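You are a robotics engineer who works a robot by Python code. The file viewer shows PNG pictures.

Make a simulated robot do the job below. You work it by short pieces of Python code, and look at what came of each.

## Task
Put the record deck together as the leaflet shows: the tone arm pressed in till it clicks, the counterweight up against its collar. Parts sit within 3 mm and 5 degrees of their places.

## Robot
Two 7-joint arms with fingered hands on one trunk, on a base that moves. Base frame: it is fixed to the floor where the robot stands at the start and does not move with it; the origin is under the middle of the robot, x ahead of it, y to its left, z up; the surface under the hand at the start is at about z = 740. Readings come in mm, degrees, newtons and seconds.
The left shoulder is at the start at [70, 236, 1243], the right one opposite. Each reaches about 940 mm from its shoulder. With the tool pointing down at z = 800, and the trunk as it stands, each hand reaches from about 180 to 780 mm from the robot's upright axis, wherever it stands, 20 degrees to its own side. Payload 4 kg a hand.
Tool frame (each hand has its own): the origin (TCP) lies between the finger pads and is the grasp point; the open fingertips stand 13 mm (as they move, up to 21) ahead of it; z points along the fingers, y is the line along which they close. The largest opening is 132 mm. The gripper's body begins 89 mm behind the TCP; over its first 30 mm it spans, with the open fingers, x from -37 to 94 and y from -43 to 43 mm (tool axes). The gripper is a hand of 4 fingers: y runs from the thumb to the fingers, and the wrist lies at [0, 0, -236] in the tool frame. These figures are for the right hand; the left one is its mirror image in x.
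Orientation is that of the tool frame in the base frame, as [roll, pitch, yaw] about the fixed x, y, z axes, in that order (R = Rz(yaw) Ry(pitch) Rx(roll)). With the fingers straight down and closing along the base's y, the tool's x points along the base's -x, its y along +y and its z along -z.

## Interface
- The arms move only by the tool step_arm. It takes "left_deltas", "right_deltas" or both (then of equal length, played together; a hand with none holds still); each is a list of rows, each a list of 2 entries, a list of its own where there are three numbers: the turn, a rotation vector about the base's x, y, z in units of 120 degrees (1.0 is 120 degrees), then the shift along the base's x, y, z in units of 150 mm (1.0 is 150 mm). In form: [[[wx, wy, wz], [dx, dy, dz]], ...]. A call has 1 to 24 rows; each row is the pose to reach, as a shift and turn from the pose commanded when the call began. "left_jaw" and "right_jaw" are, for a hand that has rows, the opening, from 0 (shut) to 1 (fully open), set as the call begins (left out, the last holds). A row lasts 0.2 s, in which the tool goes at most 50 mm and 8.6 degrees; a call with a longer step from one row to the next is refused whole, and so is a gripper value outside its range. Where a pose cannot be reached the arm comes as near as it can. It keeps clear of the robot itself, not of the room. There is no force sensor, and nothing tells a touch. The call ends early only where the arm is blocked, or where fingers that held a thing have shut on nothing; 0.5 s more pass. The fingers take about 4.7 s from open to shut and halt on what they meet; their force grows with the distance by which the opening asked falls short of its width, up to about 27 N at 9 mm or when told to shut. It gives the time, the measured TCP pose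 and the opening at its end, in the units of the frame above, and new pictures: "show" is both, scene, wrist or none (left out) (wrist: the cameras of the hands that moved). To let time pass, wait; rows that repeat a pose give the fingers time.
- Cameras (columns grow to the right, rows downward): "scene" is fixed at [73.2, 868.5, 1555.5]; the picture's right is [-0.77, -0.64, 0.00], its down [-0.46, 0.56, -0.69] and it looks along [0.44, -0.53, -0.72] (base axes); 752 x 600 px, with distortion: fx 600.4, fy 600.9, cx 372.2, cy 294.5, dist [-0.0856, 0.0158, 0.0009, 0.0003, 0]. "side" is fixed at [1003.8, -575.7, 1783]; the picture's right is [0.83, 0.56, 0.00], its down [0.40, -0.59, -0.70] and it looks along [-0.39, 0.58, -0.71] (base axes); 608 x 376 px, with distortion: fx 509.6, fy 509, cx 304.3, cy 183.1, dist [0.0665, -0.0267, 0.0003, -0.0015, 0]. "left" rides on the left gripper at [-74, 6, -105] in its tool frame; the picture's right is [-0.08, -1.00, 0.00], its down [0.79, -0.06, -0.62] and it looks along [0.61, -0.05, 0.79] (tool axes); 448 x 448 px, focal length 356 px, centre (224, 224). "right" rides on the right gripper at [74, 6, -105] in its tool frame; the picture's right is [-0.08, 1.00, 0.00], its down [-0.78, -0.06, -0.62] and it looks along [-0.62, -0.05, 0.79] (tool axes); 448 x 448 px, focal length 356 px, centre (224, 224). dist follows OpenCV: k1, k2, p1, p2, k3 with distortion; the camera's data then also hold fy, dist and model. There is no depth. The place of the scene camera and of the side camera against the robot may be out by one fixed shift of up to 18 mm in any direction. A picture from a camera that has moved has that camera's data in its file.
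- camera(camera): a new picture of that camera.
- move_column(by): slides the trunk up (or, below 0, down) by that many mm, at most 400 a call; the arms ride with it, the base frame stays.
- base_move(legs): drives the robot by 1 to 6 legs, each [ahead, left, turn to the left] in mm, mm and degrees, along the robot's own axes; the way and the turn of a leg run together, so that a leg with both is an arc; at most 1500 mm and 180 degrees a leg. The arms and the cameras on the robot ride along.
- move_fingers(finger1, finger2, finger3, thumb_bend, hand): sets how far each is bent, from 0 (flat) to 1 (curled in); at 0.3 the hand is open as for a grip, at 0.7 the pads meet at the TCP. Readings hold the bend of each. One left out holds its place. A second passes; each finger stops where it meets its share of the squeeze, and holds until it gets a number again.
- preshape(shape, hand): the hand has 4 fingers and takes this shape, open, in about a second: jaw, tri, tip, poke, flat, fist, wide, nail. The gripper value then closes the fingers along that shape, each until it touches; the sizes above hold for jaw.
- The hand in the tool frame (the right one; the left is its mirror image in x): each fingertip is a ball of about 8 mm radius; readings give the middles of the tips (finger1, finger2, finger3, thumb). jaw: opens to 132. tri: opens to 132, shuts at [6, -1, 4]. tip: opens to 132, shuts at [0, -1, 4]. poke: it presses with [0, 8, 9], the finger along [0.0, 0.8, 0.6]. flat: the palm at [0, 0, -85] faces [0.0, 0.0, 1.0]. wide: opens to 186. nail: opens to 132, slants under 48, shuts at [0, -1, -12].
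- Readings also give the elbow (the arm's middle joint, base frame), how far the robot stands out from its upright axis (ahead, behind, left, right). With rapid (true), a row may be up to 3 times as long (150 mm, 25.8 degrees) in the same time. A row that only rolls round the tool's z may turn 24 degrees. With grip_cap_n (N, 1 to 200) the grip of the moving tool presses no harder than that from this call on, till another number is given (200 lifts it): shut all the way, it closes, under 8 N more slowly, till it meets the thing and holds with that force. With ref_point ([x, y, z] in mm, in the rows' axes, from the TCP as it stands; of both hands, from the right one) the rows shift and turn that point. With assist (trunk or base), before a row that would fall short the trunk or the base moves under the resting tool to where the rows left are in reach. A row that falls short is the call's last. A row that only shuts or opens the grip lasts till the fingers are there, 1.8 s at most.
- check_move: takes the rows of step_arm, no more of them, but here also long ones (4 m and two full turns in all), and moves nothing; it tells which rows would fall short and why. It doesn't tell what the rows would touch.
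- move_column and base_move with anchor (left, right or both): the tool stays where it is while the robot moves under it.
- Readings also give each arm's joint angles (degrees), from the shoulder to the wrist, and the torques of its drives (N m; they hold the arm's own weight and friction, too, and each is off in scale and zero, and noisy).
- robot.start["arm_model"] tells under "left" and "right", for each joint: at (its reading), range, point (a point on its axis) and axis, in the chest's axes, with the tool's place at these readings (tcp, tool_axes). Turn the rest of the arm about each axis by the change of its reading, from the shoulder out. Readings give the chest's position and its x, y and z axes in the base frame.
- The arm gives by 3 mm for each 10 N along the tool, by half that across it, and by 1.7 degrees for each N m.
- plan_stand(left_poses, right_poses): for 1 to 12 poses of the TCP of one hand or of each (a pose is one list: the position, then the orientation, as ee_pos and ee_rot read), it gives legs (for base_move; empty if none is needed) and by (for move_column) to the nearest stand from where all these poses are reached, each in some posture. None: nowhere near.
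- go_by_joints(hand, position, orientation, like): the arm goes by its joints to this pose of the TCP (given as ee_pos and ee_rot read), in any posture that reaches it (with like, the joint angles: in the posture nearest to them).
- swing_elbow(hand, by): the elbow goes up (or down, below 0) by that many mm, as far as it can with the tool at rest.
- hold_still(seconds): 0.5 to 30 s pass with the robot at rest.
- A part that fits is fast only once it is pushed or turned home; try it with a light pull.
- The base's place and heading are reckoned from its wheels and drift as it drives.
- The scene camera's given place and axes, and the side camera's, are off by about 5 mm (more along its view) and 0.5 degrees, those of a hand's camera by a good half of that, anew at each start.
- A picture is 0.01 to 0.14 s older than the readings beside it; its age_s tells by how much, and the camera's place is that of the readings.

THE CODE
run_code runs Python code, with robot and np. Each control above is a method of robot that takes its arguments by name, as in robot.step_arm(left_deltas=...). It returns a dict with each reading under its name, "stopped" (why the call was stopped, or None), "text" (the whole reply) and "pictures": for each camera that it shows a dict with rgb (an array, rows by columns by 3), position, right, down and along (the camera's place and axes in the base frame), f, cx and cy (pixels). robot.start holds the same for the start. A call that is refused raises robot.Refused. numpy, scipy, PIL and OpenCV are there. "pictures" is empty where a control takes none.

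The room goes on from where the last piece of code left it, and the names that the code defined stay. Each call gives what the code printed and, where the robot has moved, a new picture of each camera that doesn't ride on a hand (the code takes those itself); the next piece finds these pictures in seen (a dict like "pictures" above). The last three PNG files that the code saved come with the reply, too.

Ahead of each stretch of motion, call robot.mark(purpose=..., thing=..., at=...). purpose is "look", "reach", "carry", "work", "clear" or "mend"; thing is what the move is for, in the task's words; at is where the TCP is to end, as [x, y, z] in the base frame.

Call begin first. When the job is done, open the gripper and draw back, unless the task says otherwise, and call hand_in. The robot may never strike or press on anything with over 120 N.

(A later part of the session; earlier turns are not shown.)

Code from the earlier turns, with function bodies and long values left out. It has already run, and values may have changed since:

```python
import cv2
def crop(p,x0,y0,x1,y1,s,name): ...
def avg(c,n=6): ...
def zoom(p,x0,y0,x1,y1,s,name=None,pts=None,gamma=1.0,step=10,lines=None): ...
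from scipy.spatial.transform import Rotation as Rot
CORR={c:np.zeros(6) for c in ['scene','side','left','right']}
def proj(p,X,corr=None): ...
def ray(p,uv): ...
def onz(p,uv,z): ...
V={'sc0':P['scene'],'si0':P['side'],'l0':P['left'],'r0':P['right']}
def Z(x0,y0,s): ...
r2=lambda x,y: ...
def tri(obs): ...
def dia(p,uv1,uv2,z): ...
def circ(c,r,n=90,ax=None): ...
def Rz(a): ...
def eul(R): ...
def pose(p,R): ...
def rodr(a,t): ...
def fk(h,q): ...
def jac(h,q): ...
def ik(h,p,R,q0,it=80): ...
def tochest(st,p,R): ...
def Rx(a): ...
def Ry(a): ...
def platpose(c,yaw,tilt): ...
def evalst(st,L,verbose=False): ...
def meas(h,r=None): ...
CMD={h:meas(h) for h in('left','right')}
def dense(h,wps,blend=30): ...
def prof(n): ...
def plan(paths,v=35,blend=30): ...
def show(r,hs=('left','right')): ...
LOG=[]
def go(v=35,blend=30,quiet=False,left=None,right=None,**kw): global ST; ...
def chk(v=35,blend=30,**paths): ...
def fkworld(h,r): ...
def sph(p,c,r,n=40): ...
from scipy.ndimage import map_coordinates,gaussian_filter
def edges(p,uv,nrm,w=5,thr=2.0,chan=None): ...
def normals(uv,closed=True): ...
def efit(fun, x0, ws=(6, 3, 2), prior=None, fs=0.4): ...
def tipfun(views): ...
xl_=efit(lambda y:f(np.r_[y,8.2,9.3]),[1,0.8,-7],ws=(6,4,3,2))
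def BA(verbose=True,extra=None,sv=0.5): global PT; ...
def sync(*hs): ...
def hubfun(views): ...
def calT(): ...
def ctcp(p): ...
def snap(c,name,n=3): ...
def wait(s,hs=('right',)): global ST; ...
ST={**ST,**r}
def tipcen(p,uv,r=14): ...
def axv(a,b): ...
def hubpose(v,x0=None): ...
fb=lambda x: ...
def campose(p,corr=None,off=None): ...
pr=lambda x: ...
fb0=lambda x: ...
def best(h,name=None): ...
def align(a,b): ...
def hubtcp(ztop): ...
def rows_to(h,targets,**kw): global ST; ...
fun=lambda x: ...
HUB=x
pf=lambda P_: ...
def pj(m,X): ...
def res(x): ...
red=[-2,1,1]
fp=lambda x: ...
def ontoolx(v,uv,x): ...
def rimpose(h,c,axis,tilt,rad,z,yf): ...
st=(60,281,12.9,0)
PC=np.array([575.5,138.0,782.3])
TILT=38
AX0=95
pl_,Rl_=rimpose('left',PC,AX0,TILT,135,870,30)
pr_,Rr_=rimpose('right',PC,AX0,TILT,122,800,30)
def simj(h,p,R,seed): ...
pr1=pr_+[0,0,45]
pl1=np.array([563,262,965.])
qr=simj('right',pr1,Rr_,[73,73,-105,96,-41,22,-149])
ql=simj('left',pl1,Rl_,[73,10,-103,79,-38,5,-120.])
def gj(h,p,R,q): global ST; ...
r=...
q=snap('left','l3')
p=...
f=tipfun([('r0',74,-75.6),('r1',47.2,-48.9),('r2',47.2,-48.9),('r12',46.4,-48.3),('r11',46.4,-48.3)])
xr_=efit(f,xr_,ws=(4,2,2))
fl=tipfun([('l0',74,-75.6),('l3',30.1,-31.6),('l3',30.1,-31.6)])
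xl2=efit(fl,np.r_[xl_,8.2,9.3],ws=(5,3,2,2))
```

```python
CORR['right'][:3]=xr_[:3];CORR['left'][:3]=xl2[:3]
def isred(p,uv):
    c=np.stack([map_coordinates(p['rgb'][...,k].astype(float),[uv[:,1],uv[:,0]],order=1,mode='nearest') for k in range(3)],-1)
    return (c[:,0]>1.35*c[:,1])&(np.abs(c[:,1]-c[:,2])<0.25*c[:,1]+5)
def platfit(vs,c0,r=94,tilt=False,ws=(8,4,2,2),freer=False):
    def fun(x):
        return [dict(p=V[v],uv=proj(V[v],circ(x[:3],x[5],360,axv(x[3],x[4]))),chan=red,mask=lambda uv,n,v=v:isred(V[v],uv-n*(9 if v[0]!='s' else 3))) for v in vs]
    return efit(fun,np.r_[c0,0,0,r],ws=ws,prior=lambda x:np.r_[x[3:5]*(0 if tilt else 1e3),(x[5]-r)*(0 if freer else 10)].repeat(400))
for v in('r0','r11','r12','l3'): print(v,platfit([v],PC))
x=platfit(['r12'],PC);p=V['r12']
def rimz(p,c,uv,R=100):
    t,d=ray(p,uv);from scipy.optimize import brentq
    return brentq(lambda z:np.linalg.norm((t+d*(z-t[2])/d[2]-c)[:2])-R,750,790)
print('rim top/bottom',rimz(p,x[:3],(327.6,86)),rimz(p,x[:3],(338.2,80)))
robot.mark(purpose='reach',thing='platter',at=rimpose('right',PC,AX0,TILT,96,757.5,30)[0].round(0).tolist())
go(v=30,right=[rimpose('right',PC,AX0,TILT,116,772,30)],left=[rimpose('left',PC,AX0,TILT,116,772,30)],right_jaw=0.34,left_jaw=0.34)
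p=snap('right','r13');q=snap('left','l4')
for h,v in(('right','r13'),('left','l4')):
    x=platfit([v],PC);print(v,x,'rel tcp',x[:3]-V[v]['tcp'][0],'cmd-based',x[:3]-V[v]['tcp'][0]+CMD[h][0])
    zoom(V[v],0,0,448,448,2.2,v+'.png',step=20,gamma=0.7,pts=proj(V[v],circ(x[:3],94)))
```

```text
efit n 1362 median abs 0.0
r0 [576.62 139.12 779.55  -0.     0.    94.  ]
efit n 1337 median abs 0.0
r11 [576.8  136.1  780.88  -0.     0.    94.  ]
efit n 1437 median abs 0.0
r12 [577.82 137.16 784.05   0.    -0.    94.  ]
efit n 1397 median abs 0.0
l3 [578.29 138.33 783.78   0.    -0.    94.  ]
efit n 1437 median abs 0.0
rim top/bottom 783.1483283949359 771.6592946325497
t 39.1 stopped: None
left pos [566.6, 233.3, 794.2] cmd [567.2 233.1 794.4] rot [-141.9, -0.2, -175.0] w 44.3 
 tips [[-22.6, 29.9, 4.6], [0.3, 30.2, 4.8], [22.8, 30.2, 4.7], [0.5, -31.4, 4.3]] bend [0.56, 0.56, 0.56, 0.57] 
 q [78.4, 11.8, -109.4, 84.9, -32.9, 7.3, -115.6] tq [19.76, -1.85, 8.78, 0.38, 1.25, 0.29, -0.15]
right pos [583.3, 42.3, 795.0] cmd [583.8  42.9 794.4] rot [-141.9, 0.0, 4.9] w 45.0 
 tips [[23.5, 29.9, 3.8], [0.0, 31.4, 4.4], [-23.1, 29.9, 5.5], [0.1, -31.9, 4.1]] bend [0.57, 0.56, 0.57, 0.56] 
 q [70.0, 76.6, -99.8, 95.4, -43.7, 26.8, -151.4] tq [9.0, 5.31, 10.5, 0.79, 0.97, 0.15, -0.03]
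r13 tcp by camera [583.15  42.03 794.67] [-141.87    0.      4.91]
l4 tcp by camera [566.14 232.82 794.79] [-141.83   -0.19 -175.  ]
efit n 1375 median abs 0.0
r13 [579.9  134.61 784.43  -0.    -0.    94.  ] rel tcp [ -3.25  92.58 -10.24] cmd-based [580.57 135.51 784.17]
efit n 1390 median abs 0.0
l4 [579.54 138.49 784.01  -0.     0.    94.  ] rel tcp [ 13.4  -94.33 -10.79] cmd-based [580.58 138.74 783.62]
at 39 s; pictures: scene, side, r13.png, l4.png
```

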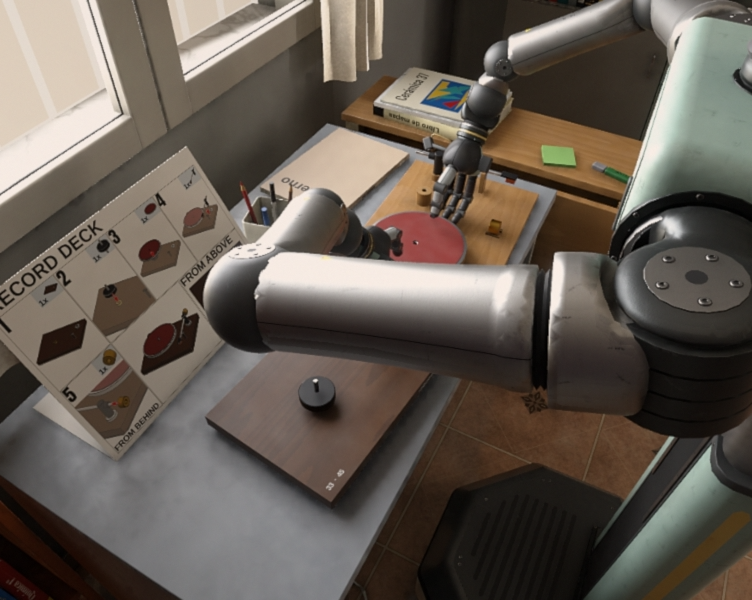

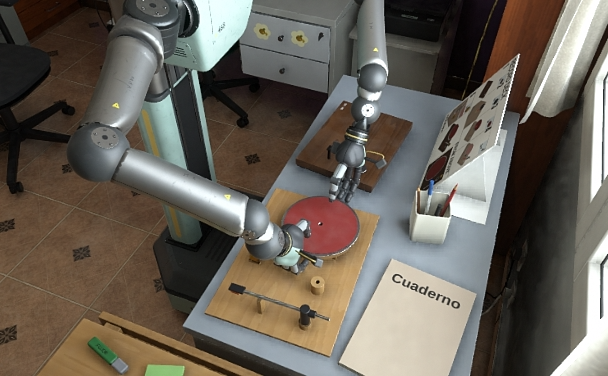

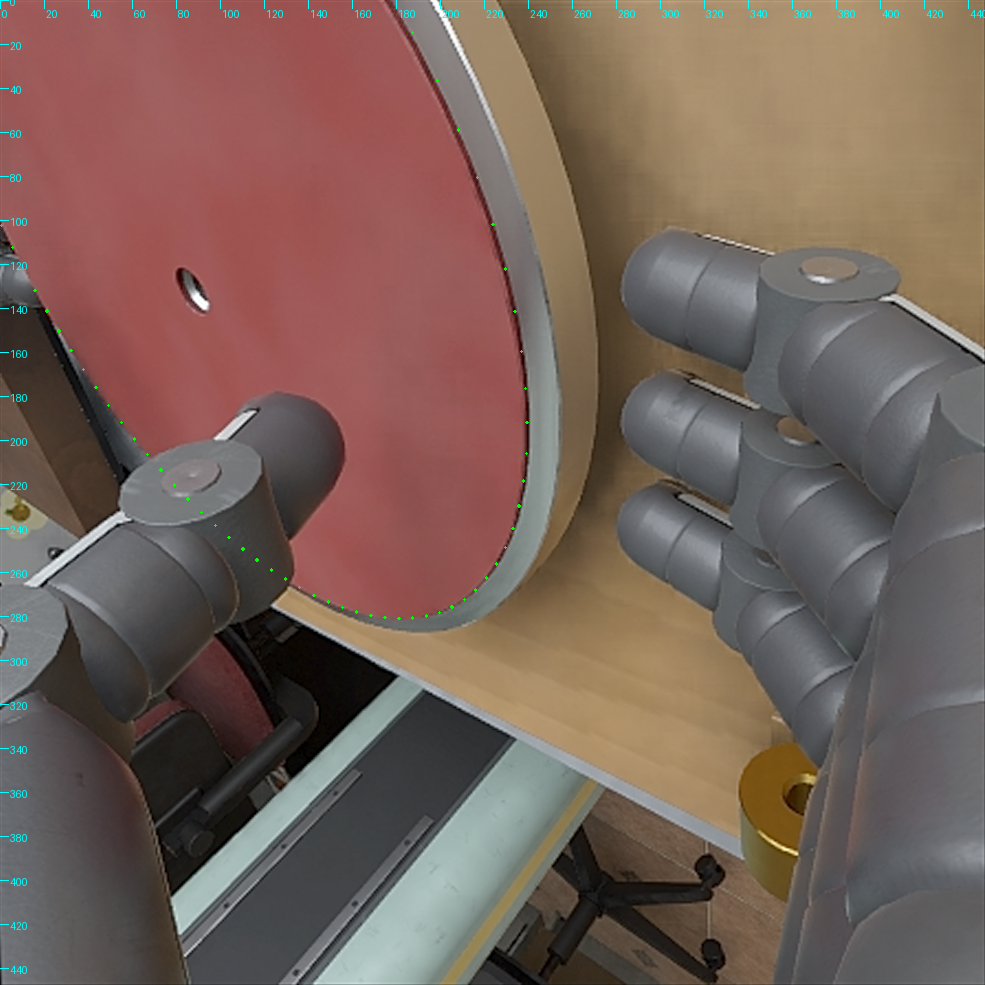

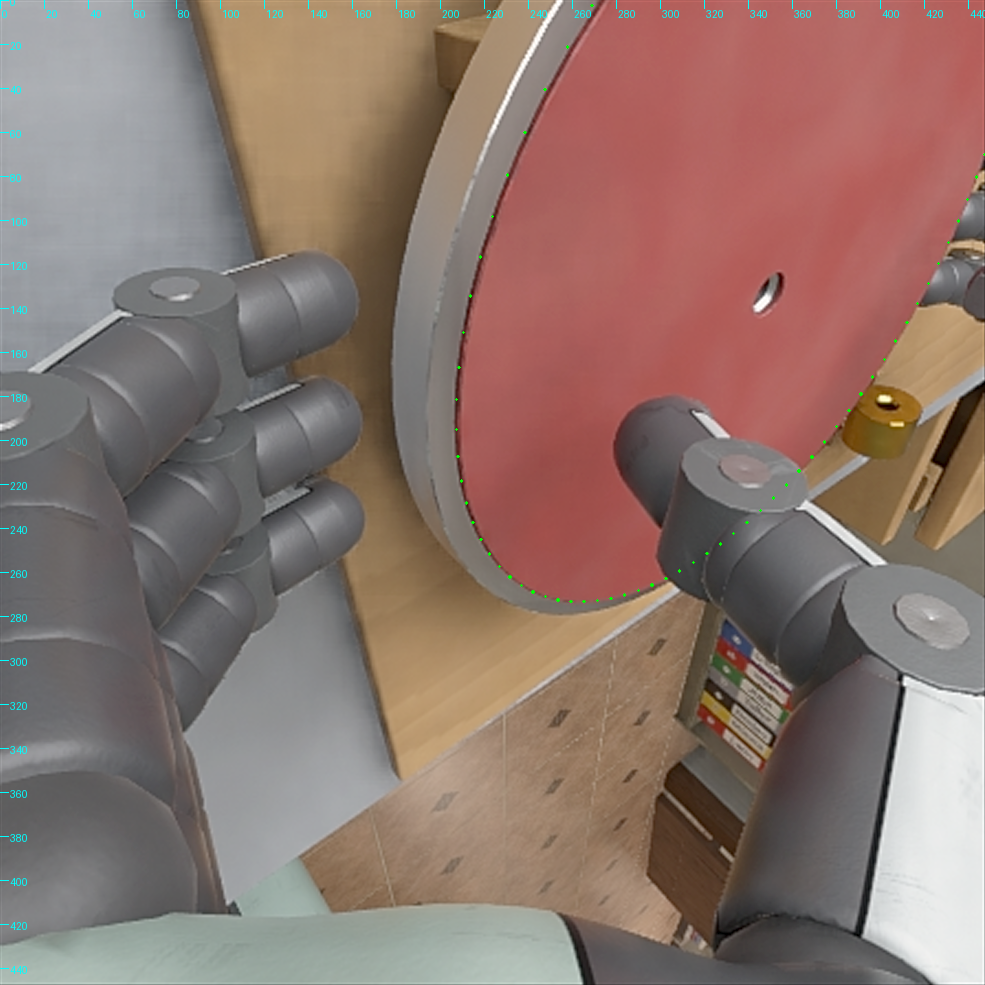

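```python
def holecen(v,uv0):
    p=V[v];z=783
    f=lambda x:[dict(p=p,uv=proj(p,circ([x[0],x[1],z],x[2],48)),chan=[2,-1,-1])]
    x=efit(f,np.r_[onz(p,uv0,z)[:2],5.3],ws=(2.5,2),fs=1);return proj(p,[x[0],x[1],z])[0],x[2]
def holeblob(v,uv0,r=22):
    a=V[v]['rgb'].astype(float);u,w=int(uv0[0]),int(uv0[1]);s=4
    W=cv2.resize(a[w-r:w+r,u-r:u+r],None,fx=s,fy=s,interpolation=cv2.INTER_CUBIC)
    bg=np.median(W.reshape(-1,3),0);m=(np.linalg.norm(W-bg,axis=2)>32).astype(np.uint8)
    n,lab,stt,cen=cv2.connectedComponentsWithStats(m)
    keep=[i for i in range(1,n) if stt[i,4]>30 and np.linalg.norm(cen[i]-r*s)<r*s*.6]
    hull=cv2.convexHull(cv2.findNonZero(np.isin(lab,keep).astype(np.uint8)));M=cv2.moments(hull)
    return np.array([(M['m10']/M['m00']+.5)/s-.5+u-r,(M['m01']/M['m00']+.5)/s-.5+w-r])
H={v:holeblob(v,np.array(uv)/2.2) for v,uv in dict(r12=(391,191),r13=(192,290),l3=(452,115),l4=(767,294)).items()}
print(H)
hc3=tri(H);print(hc3,{v:proj(V[v],hc3)[0]-H[v] for v in H})
print(tri({k:H[k] for k in('r12','r13')}),tri({k:H[k] for k in('l3','l4')}))
def platfit(vs,c0,r=94,tilt=False,ws=(8,4,2,2),freer=False):
    def fun(x):
        return [dict(p=V[v],uv=proj(V[v],circ(x[:3],x[5],360,axv(x[3],x[4]))),chan=[-1,0,0],mask=lambda uv,n,v=v:isred(V[v],uv-n*9)) for v in vs]
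    def pr(x): return np.r_[np.r_[x[3:5]*(0 if tilt else 1e3),(x[5]-r)*(0 if freer else 10)].repeat(100),np.concatenate([proj(V[v],x[:3])[0]-H[v] for v in vs]).repeat(40)]
    x=efit(lambda x:[{**c,'chan':red} for c in fun(x)],np.r_[c0,0,0,r],ws=ws[:2],prior=pr)
    return efit(fun,x,ws=ws[2:],prior=pr)
for v in H:
    for r_ in(93,94,95): print(v,platfit([v],hc3,r_))
print(platfit(list(H),hc3,freer=True))
```

```text
{'r12': array([177.19,  86.93]), 'r13': array([ 87.31, 132.15]), 'l3': array([205.25,  52.48]), 'l4': array([349.39, 133.7 ])}
[577.2  137.19 783.14] {'r12': array([ 0.75, -0.88]), 'r13': array([-1.05, -0.66]), 'l3': array([0.32, 0.83]), 'l4': array([-0.38,  0.38])}
[575.4  139.77 781.28] [577.92 138.22 783.87]
efit n 618 median abs 0.03
efit n 618 median abs 0.01
r12 [577.35 136.56 784.52  -0.    -0.    93.  ]
efit n 618 median abs 0.03
efit n 618 median abs 0.01
r12 [576.46 138.3  782.82  -0.    -0.    94.  ]
efit n 618 median abs 0.03
efit n 618 median abs 0.01
r12 [575.56 140.04 781.11  -0.    -0.    95.  ]
efit n 562 median abs 0.04
efit n 558 median abs 0.02
r13 [578.4  134.37 784.14   0.    -0.    93.  ]
efit n 562 median abs 0.04
efit n 558 median abs 0.02
r13 [577.49 136.05 783.21   0.    -0.    94.  ]
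efit n 562 median abs 0.05
efit n 558 median abs 0.02
r13 [576.65 137.7  782.29   0.    -0.    95.  ]
efit n 576 median abs 0.0
efit n 576 median abs 0.0
l3 [578.42 139.21 785.58   0.     0.    93.  ]
efit n 576 median abs 0.0
efit n 575 median abs 0.0
l3 [577.81 137.03 782.72   0.     0.    94.  ]
efit n 576 median abs 0.0
efit n 575 median abs 0.0
l3 [577.19 134.85 779.84   0.     0.    95.  ]
efit n 572 median abs 0.04
efit n 565 median abs 0.01
l4 [578.39 138.55 783.81   0.     0.    93.  ]
efit n 572 median abs 0.04
efit n 565 median abs 0.01
l4 [577.76 136.68 782.77   0.     0.    94.  ]
efit n 572 median abs 0.04
efit n 565 median abs 0.01
l4 [577.12 134.8  781.73   0.     0.    95.  ]
efit n 1432 median abs 0.34
efit n 1356 median abs 0.23
[577.66 137.63 783.53   0.     0.    93.64]
at 39 s; pictures: none, as the robot has not moved
```

```python
PC=np.array([577.9,137.0,782.9])
def rp_(h,rad,z): return rimpose(h,PC,AX0,TILT,rad,z,30)
robot.mark(purpose='reach',thing='platter',at=rp_('right',94,759)[0].round(0).tolist())
go(v=6,blend=5,right=[rp_('right',113,758.8),rp_('right',94,758.6)],left=[rp_('left',113,758.8),rp_('left',94,758.6)])
def platmeas(h,name,guess,tilt=False,draw=True):
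    p=snap(h,name);H[name]=holeblob(name,proj(p,guess)[0])
    x=platfit([name],guess,tilt=tilt);tp,tR=p['tcp']
    print(name,'centre',x[:3],'tilt',np.degrees(x[3:5]),'in tool',tR.inv().apply(x[:3]-tp))
    if draw: zoom(p,0,0,448,448,2.2,h+'.png',step=20,gamma=0.7,pts=proj(p,np.r_[circ(x[:3],94,90,axv(*x[3:5])),[x[:3]]]))
    return x
platmeas('right','r14',PC,True);platmeas('left','l5',PC,True)
```

```text
t 41.2 stopped: None
left pos [570.7, 209.3, 779.9] cmd [571.5 210.2 781. ] rot [-141.9, -0.2, -175.0] w 44.3 
 tips [[-22.6, 29.9, 4.6], [0.3, 30.2, 4.8], [22.8, 30.2, 4.7], [0.5, -31.4, 4.3]] bend [0.56, 0.56, 0.56, 0.57] 
 q [76.6, 7.6, -109.6, 80.0, -32.3, 7.5, -115.9] tq [19.41, -1.04, 8.9, 1.67, 1.29, 0.18, -0.14]
right pos [585.1, 61.9, 779.4] cmd [584.3  63.8 781. ] rot [-141.9, 0.0, 4.9] w 45.0 
 tips [[23.5, 29.9, 3.8], [0.0, 31.4, 4.4], [-23.1, 29.9, 5.5], [0.1, -31.9, 4.1]] bend [0.57, 0.56, 0.57, 0.56] 
 q [68.2, 74.0, -99.6, 95.5, -41.3, 24.7, -149.5] tq [9.69, 4.58, 9.85, 1.84, 1.12, 0.28, -0.01]
r14 tcp by camera [584.43  64.38 779.98] [-141.82   -0.04    4.78]
efit n 547 median abs 0.0
efit n 547 median abs 0.0
r14 centre [577.18 138.25 781.77] tilt [ 0.15 -0.64] in tool [ -1.07 -59.44  44.47]
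l5 tcp by camera [572.66 209.96 780.75] [-141.94   -0.1  -175.06]
efit n 567 median abs 0.0
efit n 563 median abs 0.0
l5 centre [577.53 136.19 781.98] tilt [0.02 0.68] in tool [  1.5  -58.95  44.6 ]
at 41 s; pictures: scene, side, right.png, left.png
```

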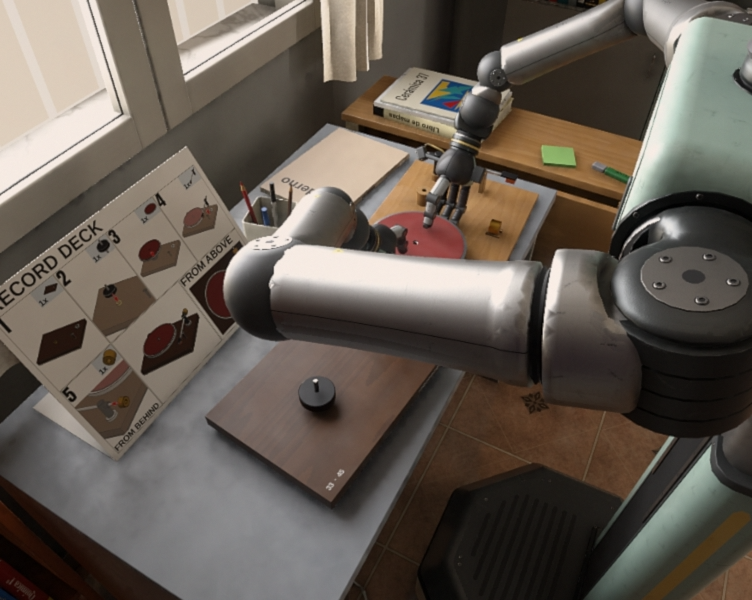

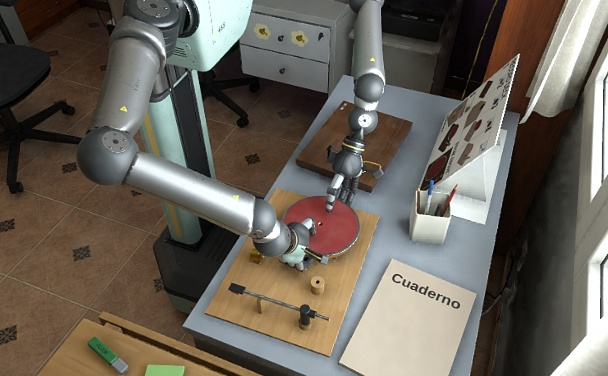

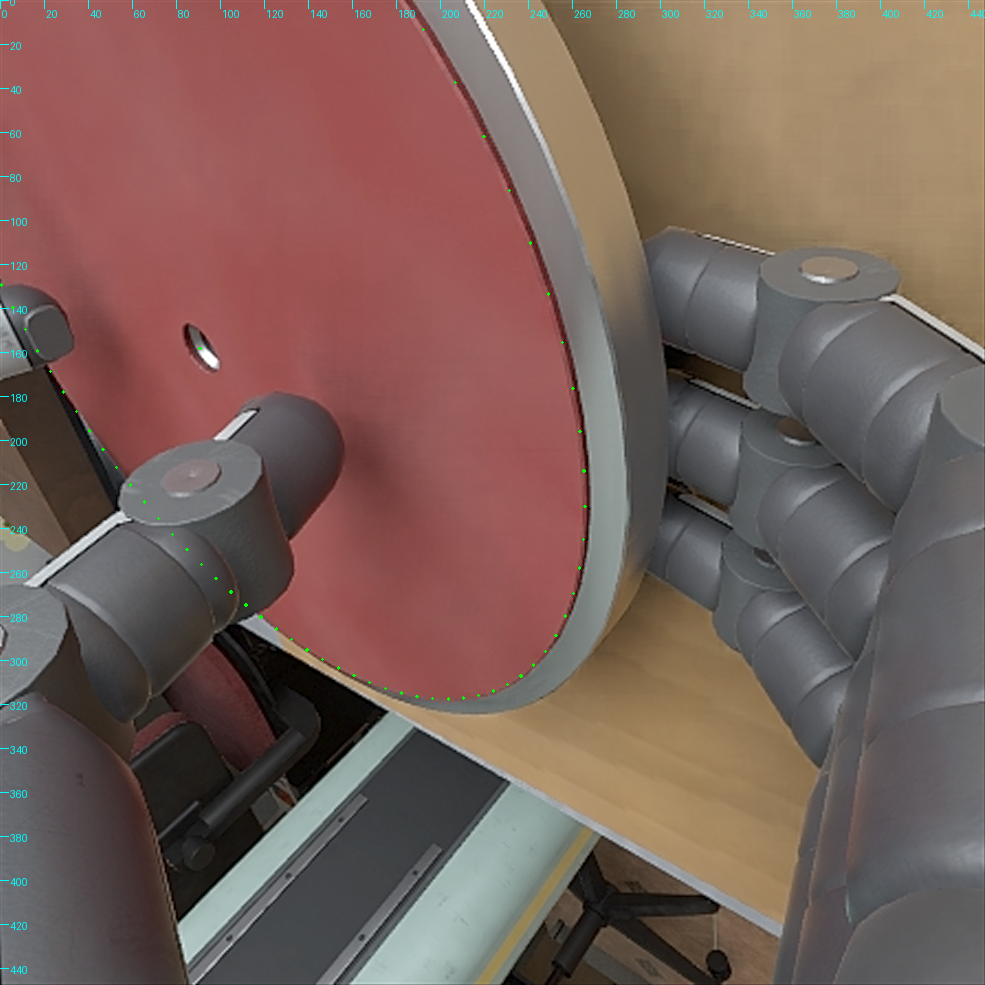

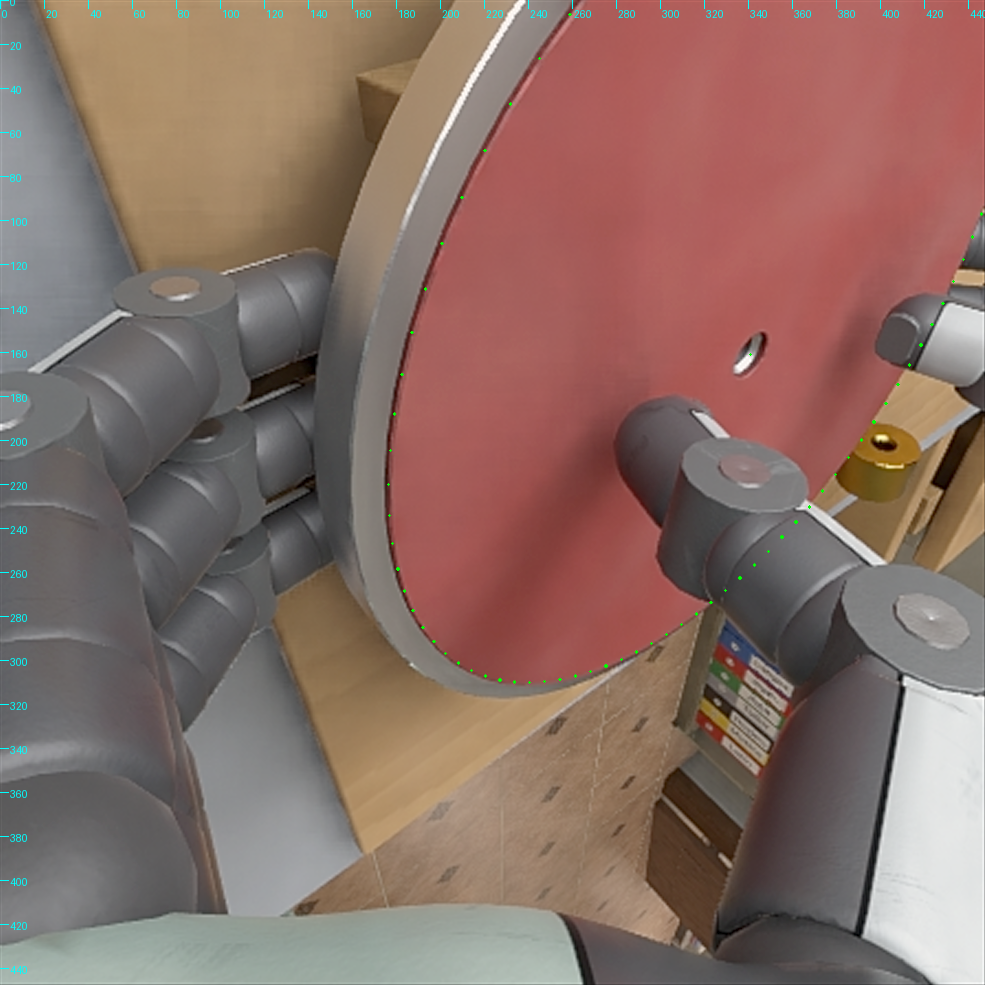

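```python
Z0=[[[0,0,0],[0,0,0]]]
def grip(hs,val,n=1,**kw):
    global ST
    a={}
    for h in hs: a[h+'_deltas']=Z0*n;a[h+'_jaw']=val
    r=robot.step_arm(**a,**kw);ST={**ST,**r};LOG.append(ST);show(ST,hs)
grip(['left','right'],0,grip_cap_n=14)
platmeas('right','r15',PC,True);platmeas('left','l6',PC,True)
```

```text
t 43.0 stopped: None
left pos [572.4, 209.8, 780.0] cmd [571.5 210.2 781. ] rot [-141.2, -0.3, -175.0] w 27.5 
 tips [[-22.9, 22.7, 4.8], [0.2, 23.9, 5.0], [22.6, 23.0, 4.3], [0.1, -17.7, 2.0]] bend [0.61, 0.61, 0.61, 0.63] 
 q [76.3, 8.0, -109.6, 80.1, -31.7, 7.7, -116.3] tq [20.84, -2.68, 11.01, 2.15, 2.29, 0.56, -0.15]
right pos [583.4, 63.8, 779.8] cmd [584.3  63.8 781. ] rot [-141.3, 0.0, 4.8] w 28.7 
 tips [[22.2, 24.5, 4.9], [-0.2, 24.0, 5.0], [-23.2, 24.0, 5.2], [-0.3, -17.6, 2.2]] bend [0.61, 0.6, 0.61, 0.63] 
 q [67.9, 74.1, -99.6, 95.2, -40.8, 25.5, -149.7] tq [10.02, 4.81, 10.65, 1.54, 1.39, 0.65, -0.02]
r15 tcp by camera [584.01  64.85 780.74] [-141.29    0.04    4.83]
efit n 555 median abs 0.0
efit n 554 median abs 0.0
r15 centre [577.04 138.12 783.23] tilt [ 0.2  -0.64] in tool [ -0.78 -58.99  44.09]
l6 tcp by camera [571.86 210.27 780.08] [-141.17   -0.32 -175.06]
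efit n 571 median abs 0.0
efit n 556 median abs 0.0
l6 centre [576.8  136.02 782.28] tilt [0.26 0.69] in tool [  1.49 -59.33  44.95]
at 43 s; pictures: scene, side, right.png, left.png
```

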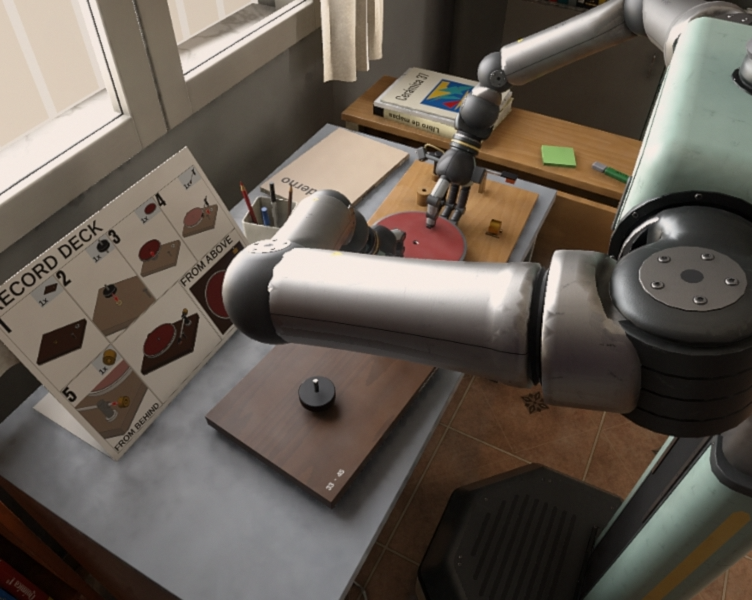

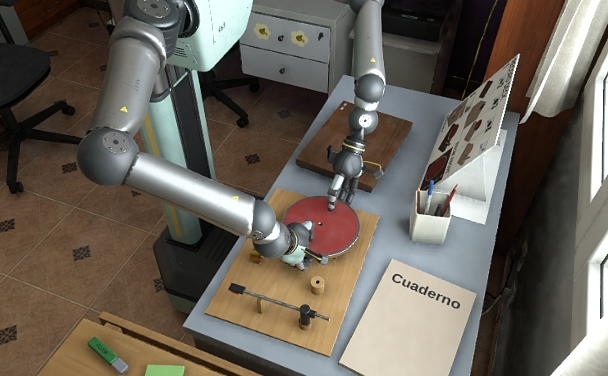

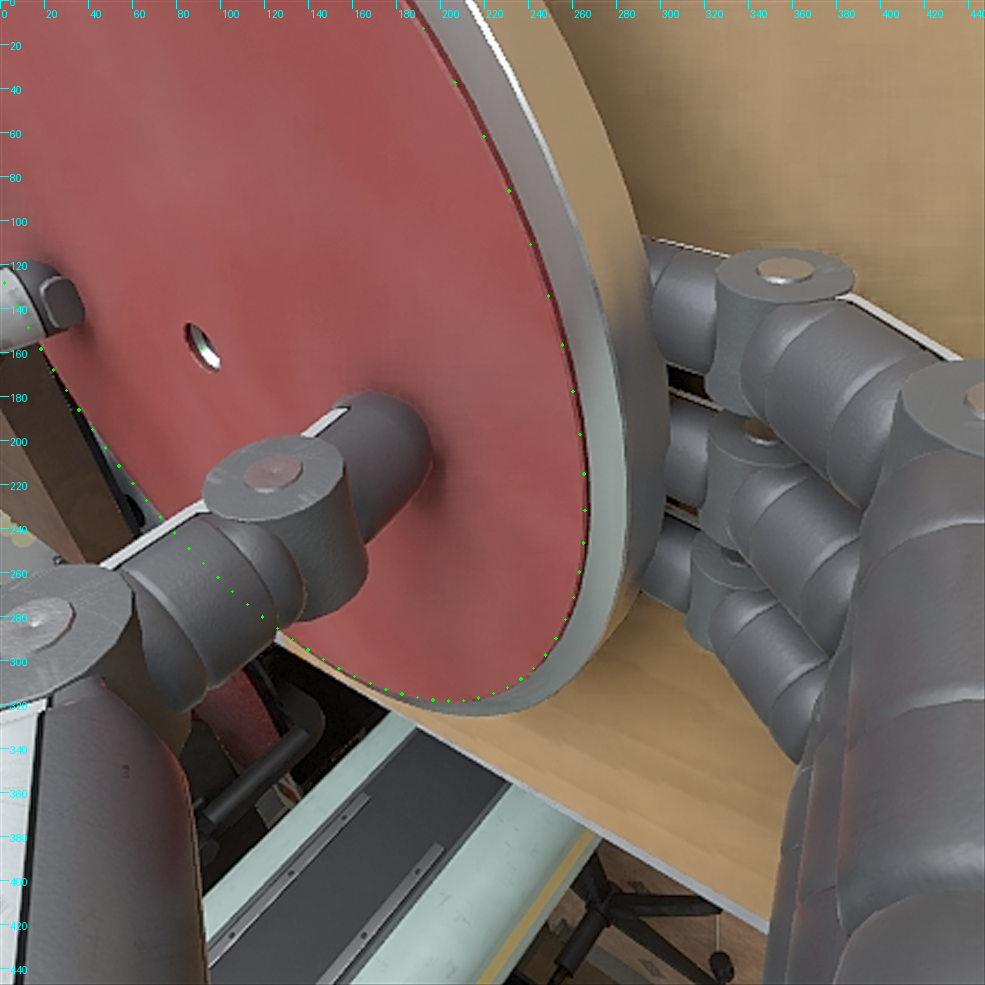

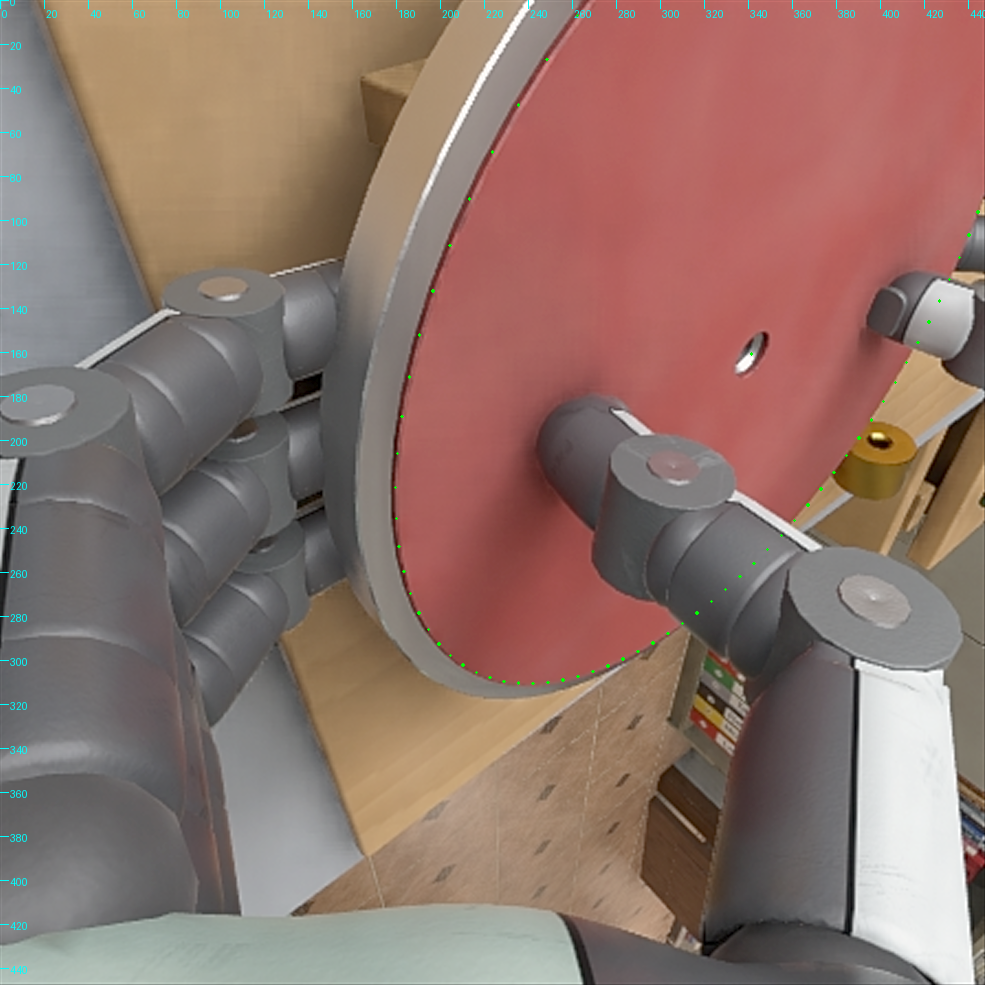

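```python
OBJ=[np.array([577.0,137.0,782.8]),Rot.identity()]
REL={h:(CMD[h][0]-OBJ[0],CMD[h][1]) for h in CMD}
def planboth(wps,v,blend):
    CMD['obj']=tuple(OBJ);pts,us,s,sl=dense('obj',wps,blend);del CMD['obj']
    n=1
    while n<24 and np.diff(np.r_[0,prof(n)]).max()*s[-1]>v: n+=1
    out={h+'_deltas':[] for h in REL};end={}
    for f in prof(n):
        c=np.array([np.interp(f*s[-1],s,pts[:,k]) for k in range(3)]);Ro=sl(np.interp(f*s[-1],s,us))
        for h in REL:
            p=c+Ro.apply(REL[h][0]);R=Ro*REL[h][1];end[h]=(p,R)
            out[h+'_deltas'].append([(np.degrees((R*CMD[h][1].inv()).as_rotvec())/120).tolist(),((p-CMD[h][0])/150).tolist()])
    return out,end,(c,Ro)
def both(wps,v=20,blend=30,**kw):
    global ST
    rows,end,o=planboth(wps,v,blend);r=robot.step_arm(**rows,**kw);ST={**ST,**r};LOG.append(ST)
    if r['stopped']: print(r['text'])
    else: CMD.update(end);OBJ[:]=o
    show(ST);return r
SP=np.array([477.1,518.3,829.2])
print(robot.check_move(**planboth([(OBJ[0]+[0,0,97],None),([477,518,880],Rz(14)),([477,518,816],Rz(14))],60,30)[0])['text'])
for c,a in [((500,330,880),9),((480,360,880),10),((470,390,880),12),((455,400,880),12),((450,430,880),13),((490,420,880),13),((500,450,880),13)]:
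    X=OBJ[0]+Rz(-a).apply(SP-c);print(c,proj(V['l6'],[X,X-[0,0,26]]).round().tolist(),proj(V['r15'],X).round())
robot.mark(purpose='carry',thing='platter',at=(np.array([477,518,817])+Rz(14).apply(REL['right'][0])).round(0).tolist())
both([(OBJ[0]+[0,0,35],None)],v=9)
platmeas('right','r16',OBJ[0],True);platmeas('left','l7',OBJ[0],True)
```

```text
every row is in reach
left fingertips at the last pose, as now bent (base frame): [[471.0, 609.0, 796.0], [449.0, 603.0, 795.0], [427.0, 594.0, 796.0], [459.0, 573.0, 824.0]]
right fingertips at the last pose, as now bent (base frame): [[529.0, 441.0, 795.0], [507.0, 434.0, 795.0], [485.0, 426.0, 795.0], [497.0, 463.0, 823.0]]
(500, 330, 880) [[-244.0, 180.0], [-232.0, 140.0]] [[-2. 46.]]
(480, 360, 880) [[-100.0, 100.0], [-108.0, 74.0]] [[10. 27.]]
(470, 390, 880) [[21.0, 64.0], [-0.0, 46.0]] [[29. 18.]]
(455, 400, 880) [[58.0, 22.0], [33.0, 8.0]] [[32. -3.]]
(450, 430, 880) [[146.0, 26.0], [115.0, 14.0]] [[62.  3.]]
(490, 420, 880) [[102.0, 128.0], [77.0, 106.0]] [[63. 65.]]
(500, 450, 880) [[159.0, 155.0], [133.0, 134.0]] [[ 95. 100.]]
t 44.8 stopped: None
left pos [571.8, 209.6, 814.4] cmd [571.5 210.2 816. ] rot [-140.9, -0.2, -174.9] w 26.9 
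 tips [[-22.9, 22.7, 4.8], [0.2, 23.9, 5.0], [22.6, 23.0, 4.3], [0.2, -17.2, 2.6]] bend [0.61, 0.61, 0.61, 0.64] 
 q [79.4, 9.8, -107.5, 84.5, -33.9, 7.4, -113.6] tq [21.01, -1.73, 11.41, 1.72, 1.98, 0.39, -0.08]
right pos [585.7, 63.0, 816.4] cmd [584.3  63.8 816. ] rot [-140.9, 0.0, 4.8] w 27.7 
 tips [[22.2, 24.5, 4.9], [-0.5, 24.8, 5.3], [-23.2, 24.0, 5.2], [-0.3, -17.6, 2.2]] bend [0.61, 0.6, 0.6, 0.64] 
 q [70.9, 76.8, -97.4, 98.9, -45.2, 25.7, -148.3] tq [11.24, 3.68, 12.7, 2.3, 1.58, 0.73, 0.09]
r16 tcp by camera [585.34  63.65 814.35] [-141.09    0.01    4.81]
efit n 555 median abs 0.0
efit n 555 median abs 0.0
r16 centre [578.37 137.22 816.48] tilt [ 0.23 -0.6 ] in tool [ -0.78 -58.83  44.76]
l7 tcp by camera [573.15 210.91 815.49] [-140.88   -0.21 -174.99]
efit n 575 median abs 0.0
efit n 571 median abs 0.0
l7 centre [578.07 136.36 817.24] tilt [0.17 0.47] in tool [  1.61 -59.05  45.78]
at 45 s; pictures: scene, side, right.png, left.png
```

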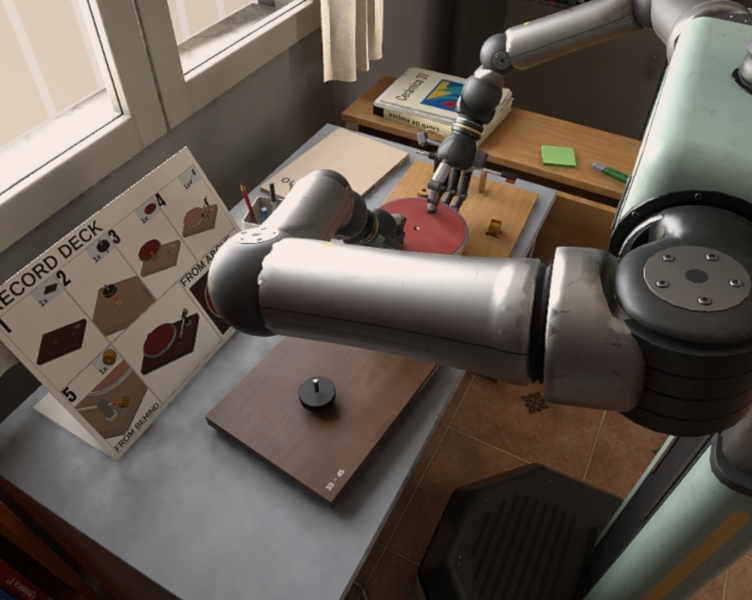

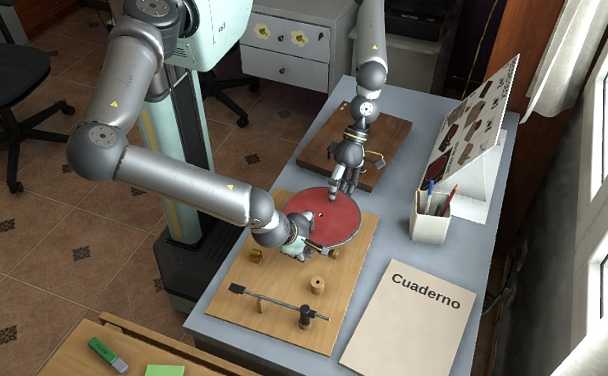

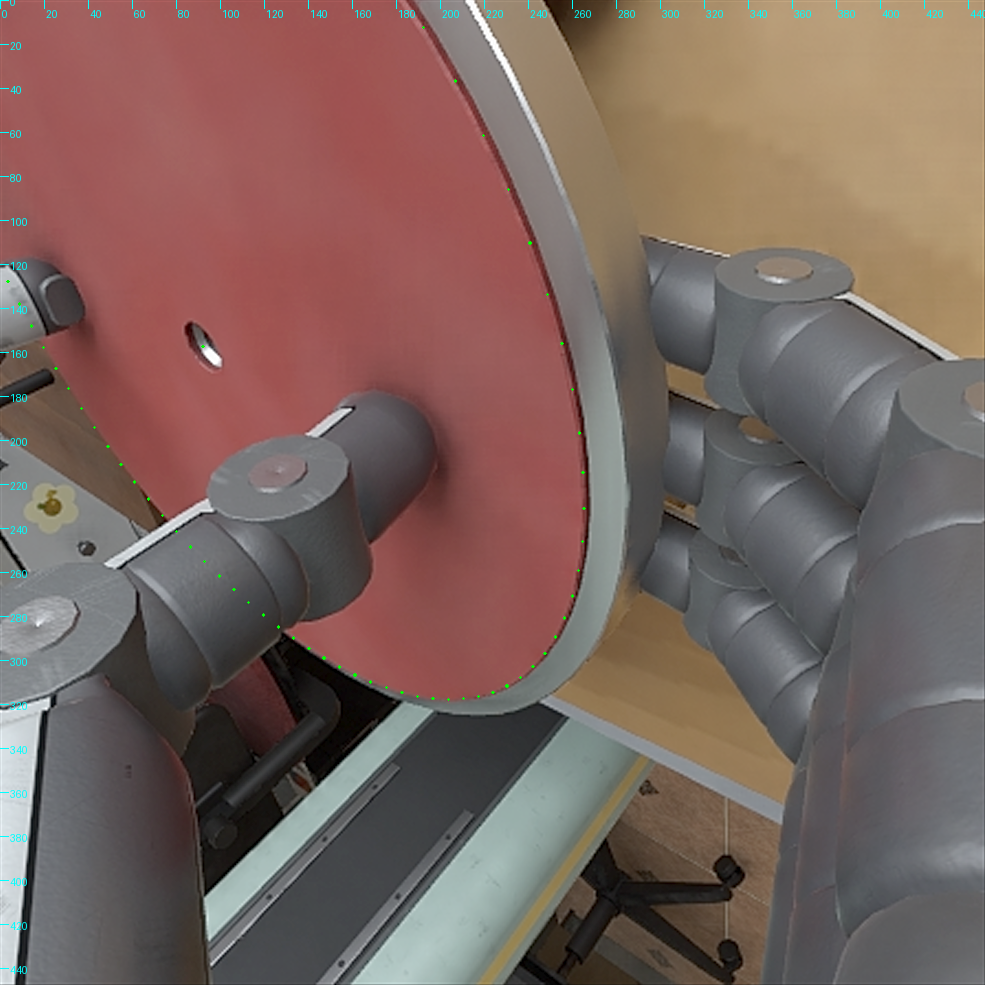

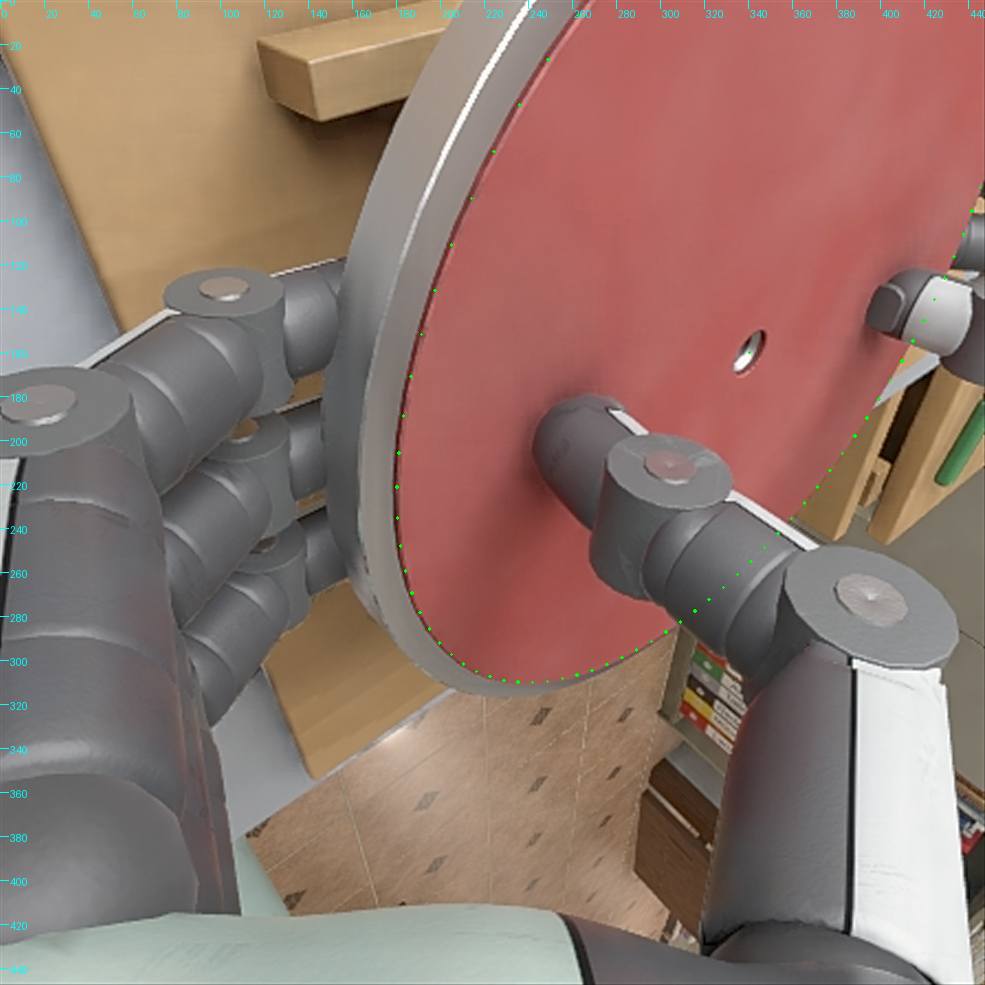

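```python
both([([570,165,876],Rz(1)),([474,410,878],Rz(12))],v=21,blend=35)
xr=platmeas('right','r17',OBJ[0],True);xl=platmeas('left','l8',OBJ[0],True)
zoom(V['l8'],0,0,180,140,6,'a.png',gamma=0.6,pts=proj(V['l8'],np.r_[circ(HUB[:3],26.5),[SP]]))
```

```text
t 48.9 stopped: None
left pos [453.3, 482.4, 877.2] cmd [453.4 480.4 876.2] rot [-140.9, 0.1, -162.8] w 26.2 
 tips [[-22.9, 22.7, 4.8], [0.2, 23.9, 5.0], [22.6, 23.0, 4.3], [0.2, -17.2, 2.6]] bend [0.61, 0.61, 0.61, 0.64] 
 q [87.8, 62.1, -110.7, 123.8, -36.8, 5.2, -118.8] tq [15.1, -0.64, 10.01, 3.05, 2.33, 0.74, -0.15]
right pos [496.2, 341.5, 876.5] cmd [496.4 340.  876.2] rot [-141.0, -0.1, 17.0] w 26.9 
 tips [[22.2, 24.5, 4.9], [-0.2, 24.1, 4.6], [-23.2, 24.0, 5.2], [-0.3, -17.6, 2.2]] bend [0.6, 0.6, 0.6, 0.64] 
 q [75.8, 49.3, -93.7, 116.7, -46.9, 4.7, -120.8] tq [14.97, -1.49, 13.48, 3.47, 2.56, 0.34, 0.01]
r17 tcp by camera [496.44 341.65 876.26] [-140.92   -0.06   17.04]
efit n 554 median abs 0.0
efit n 552 median abs 0.0
r17 centre [473.63 412.41 878.7 ] tilt [ 0.49 -1.3 ] in tool [ -1.08 -59.25  44.97]
l8 tcp by camera [453.25 481.91 877.58] [-141.04   -0.13 -162.91]
efit n 577 median abs 0.0
efit n 565 median abs 0.0
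l8 centre [473.83 409.99 878.76] tilt [0.04 0.2 ] in tool [  1.46 -58.9   46.11]
at 49 s; pictures: scene, side, right.png, left.png, a.png
```

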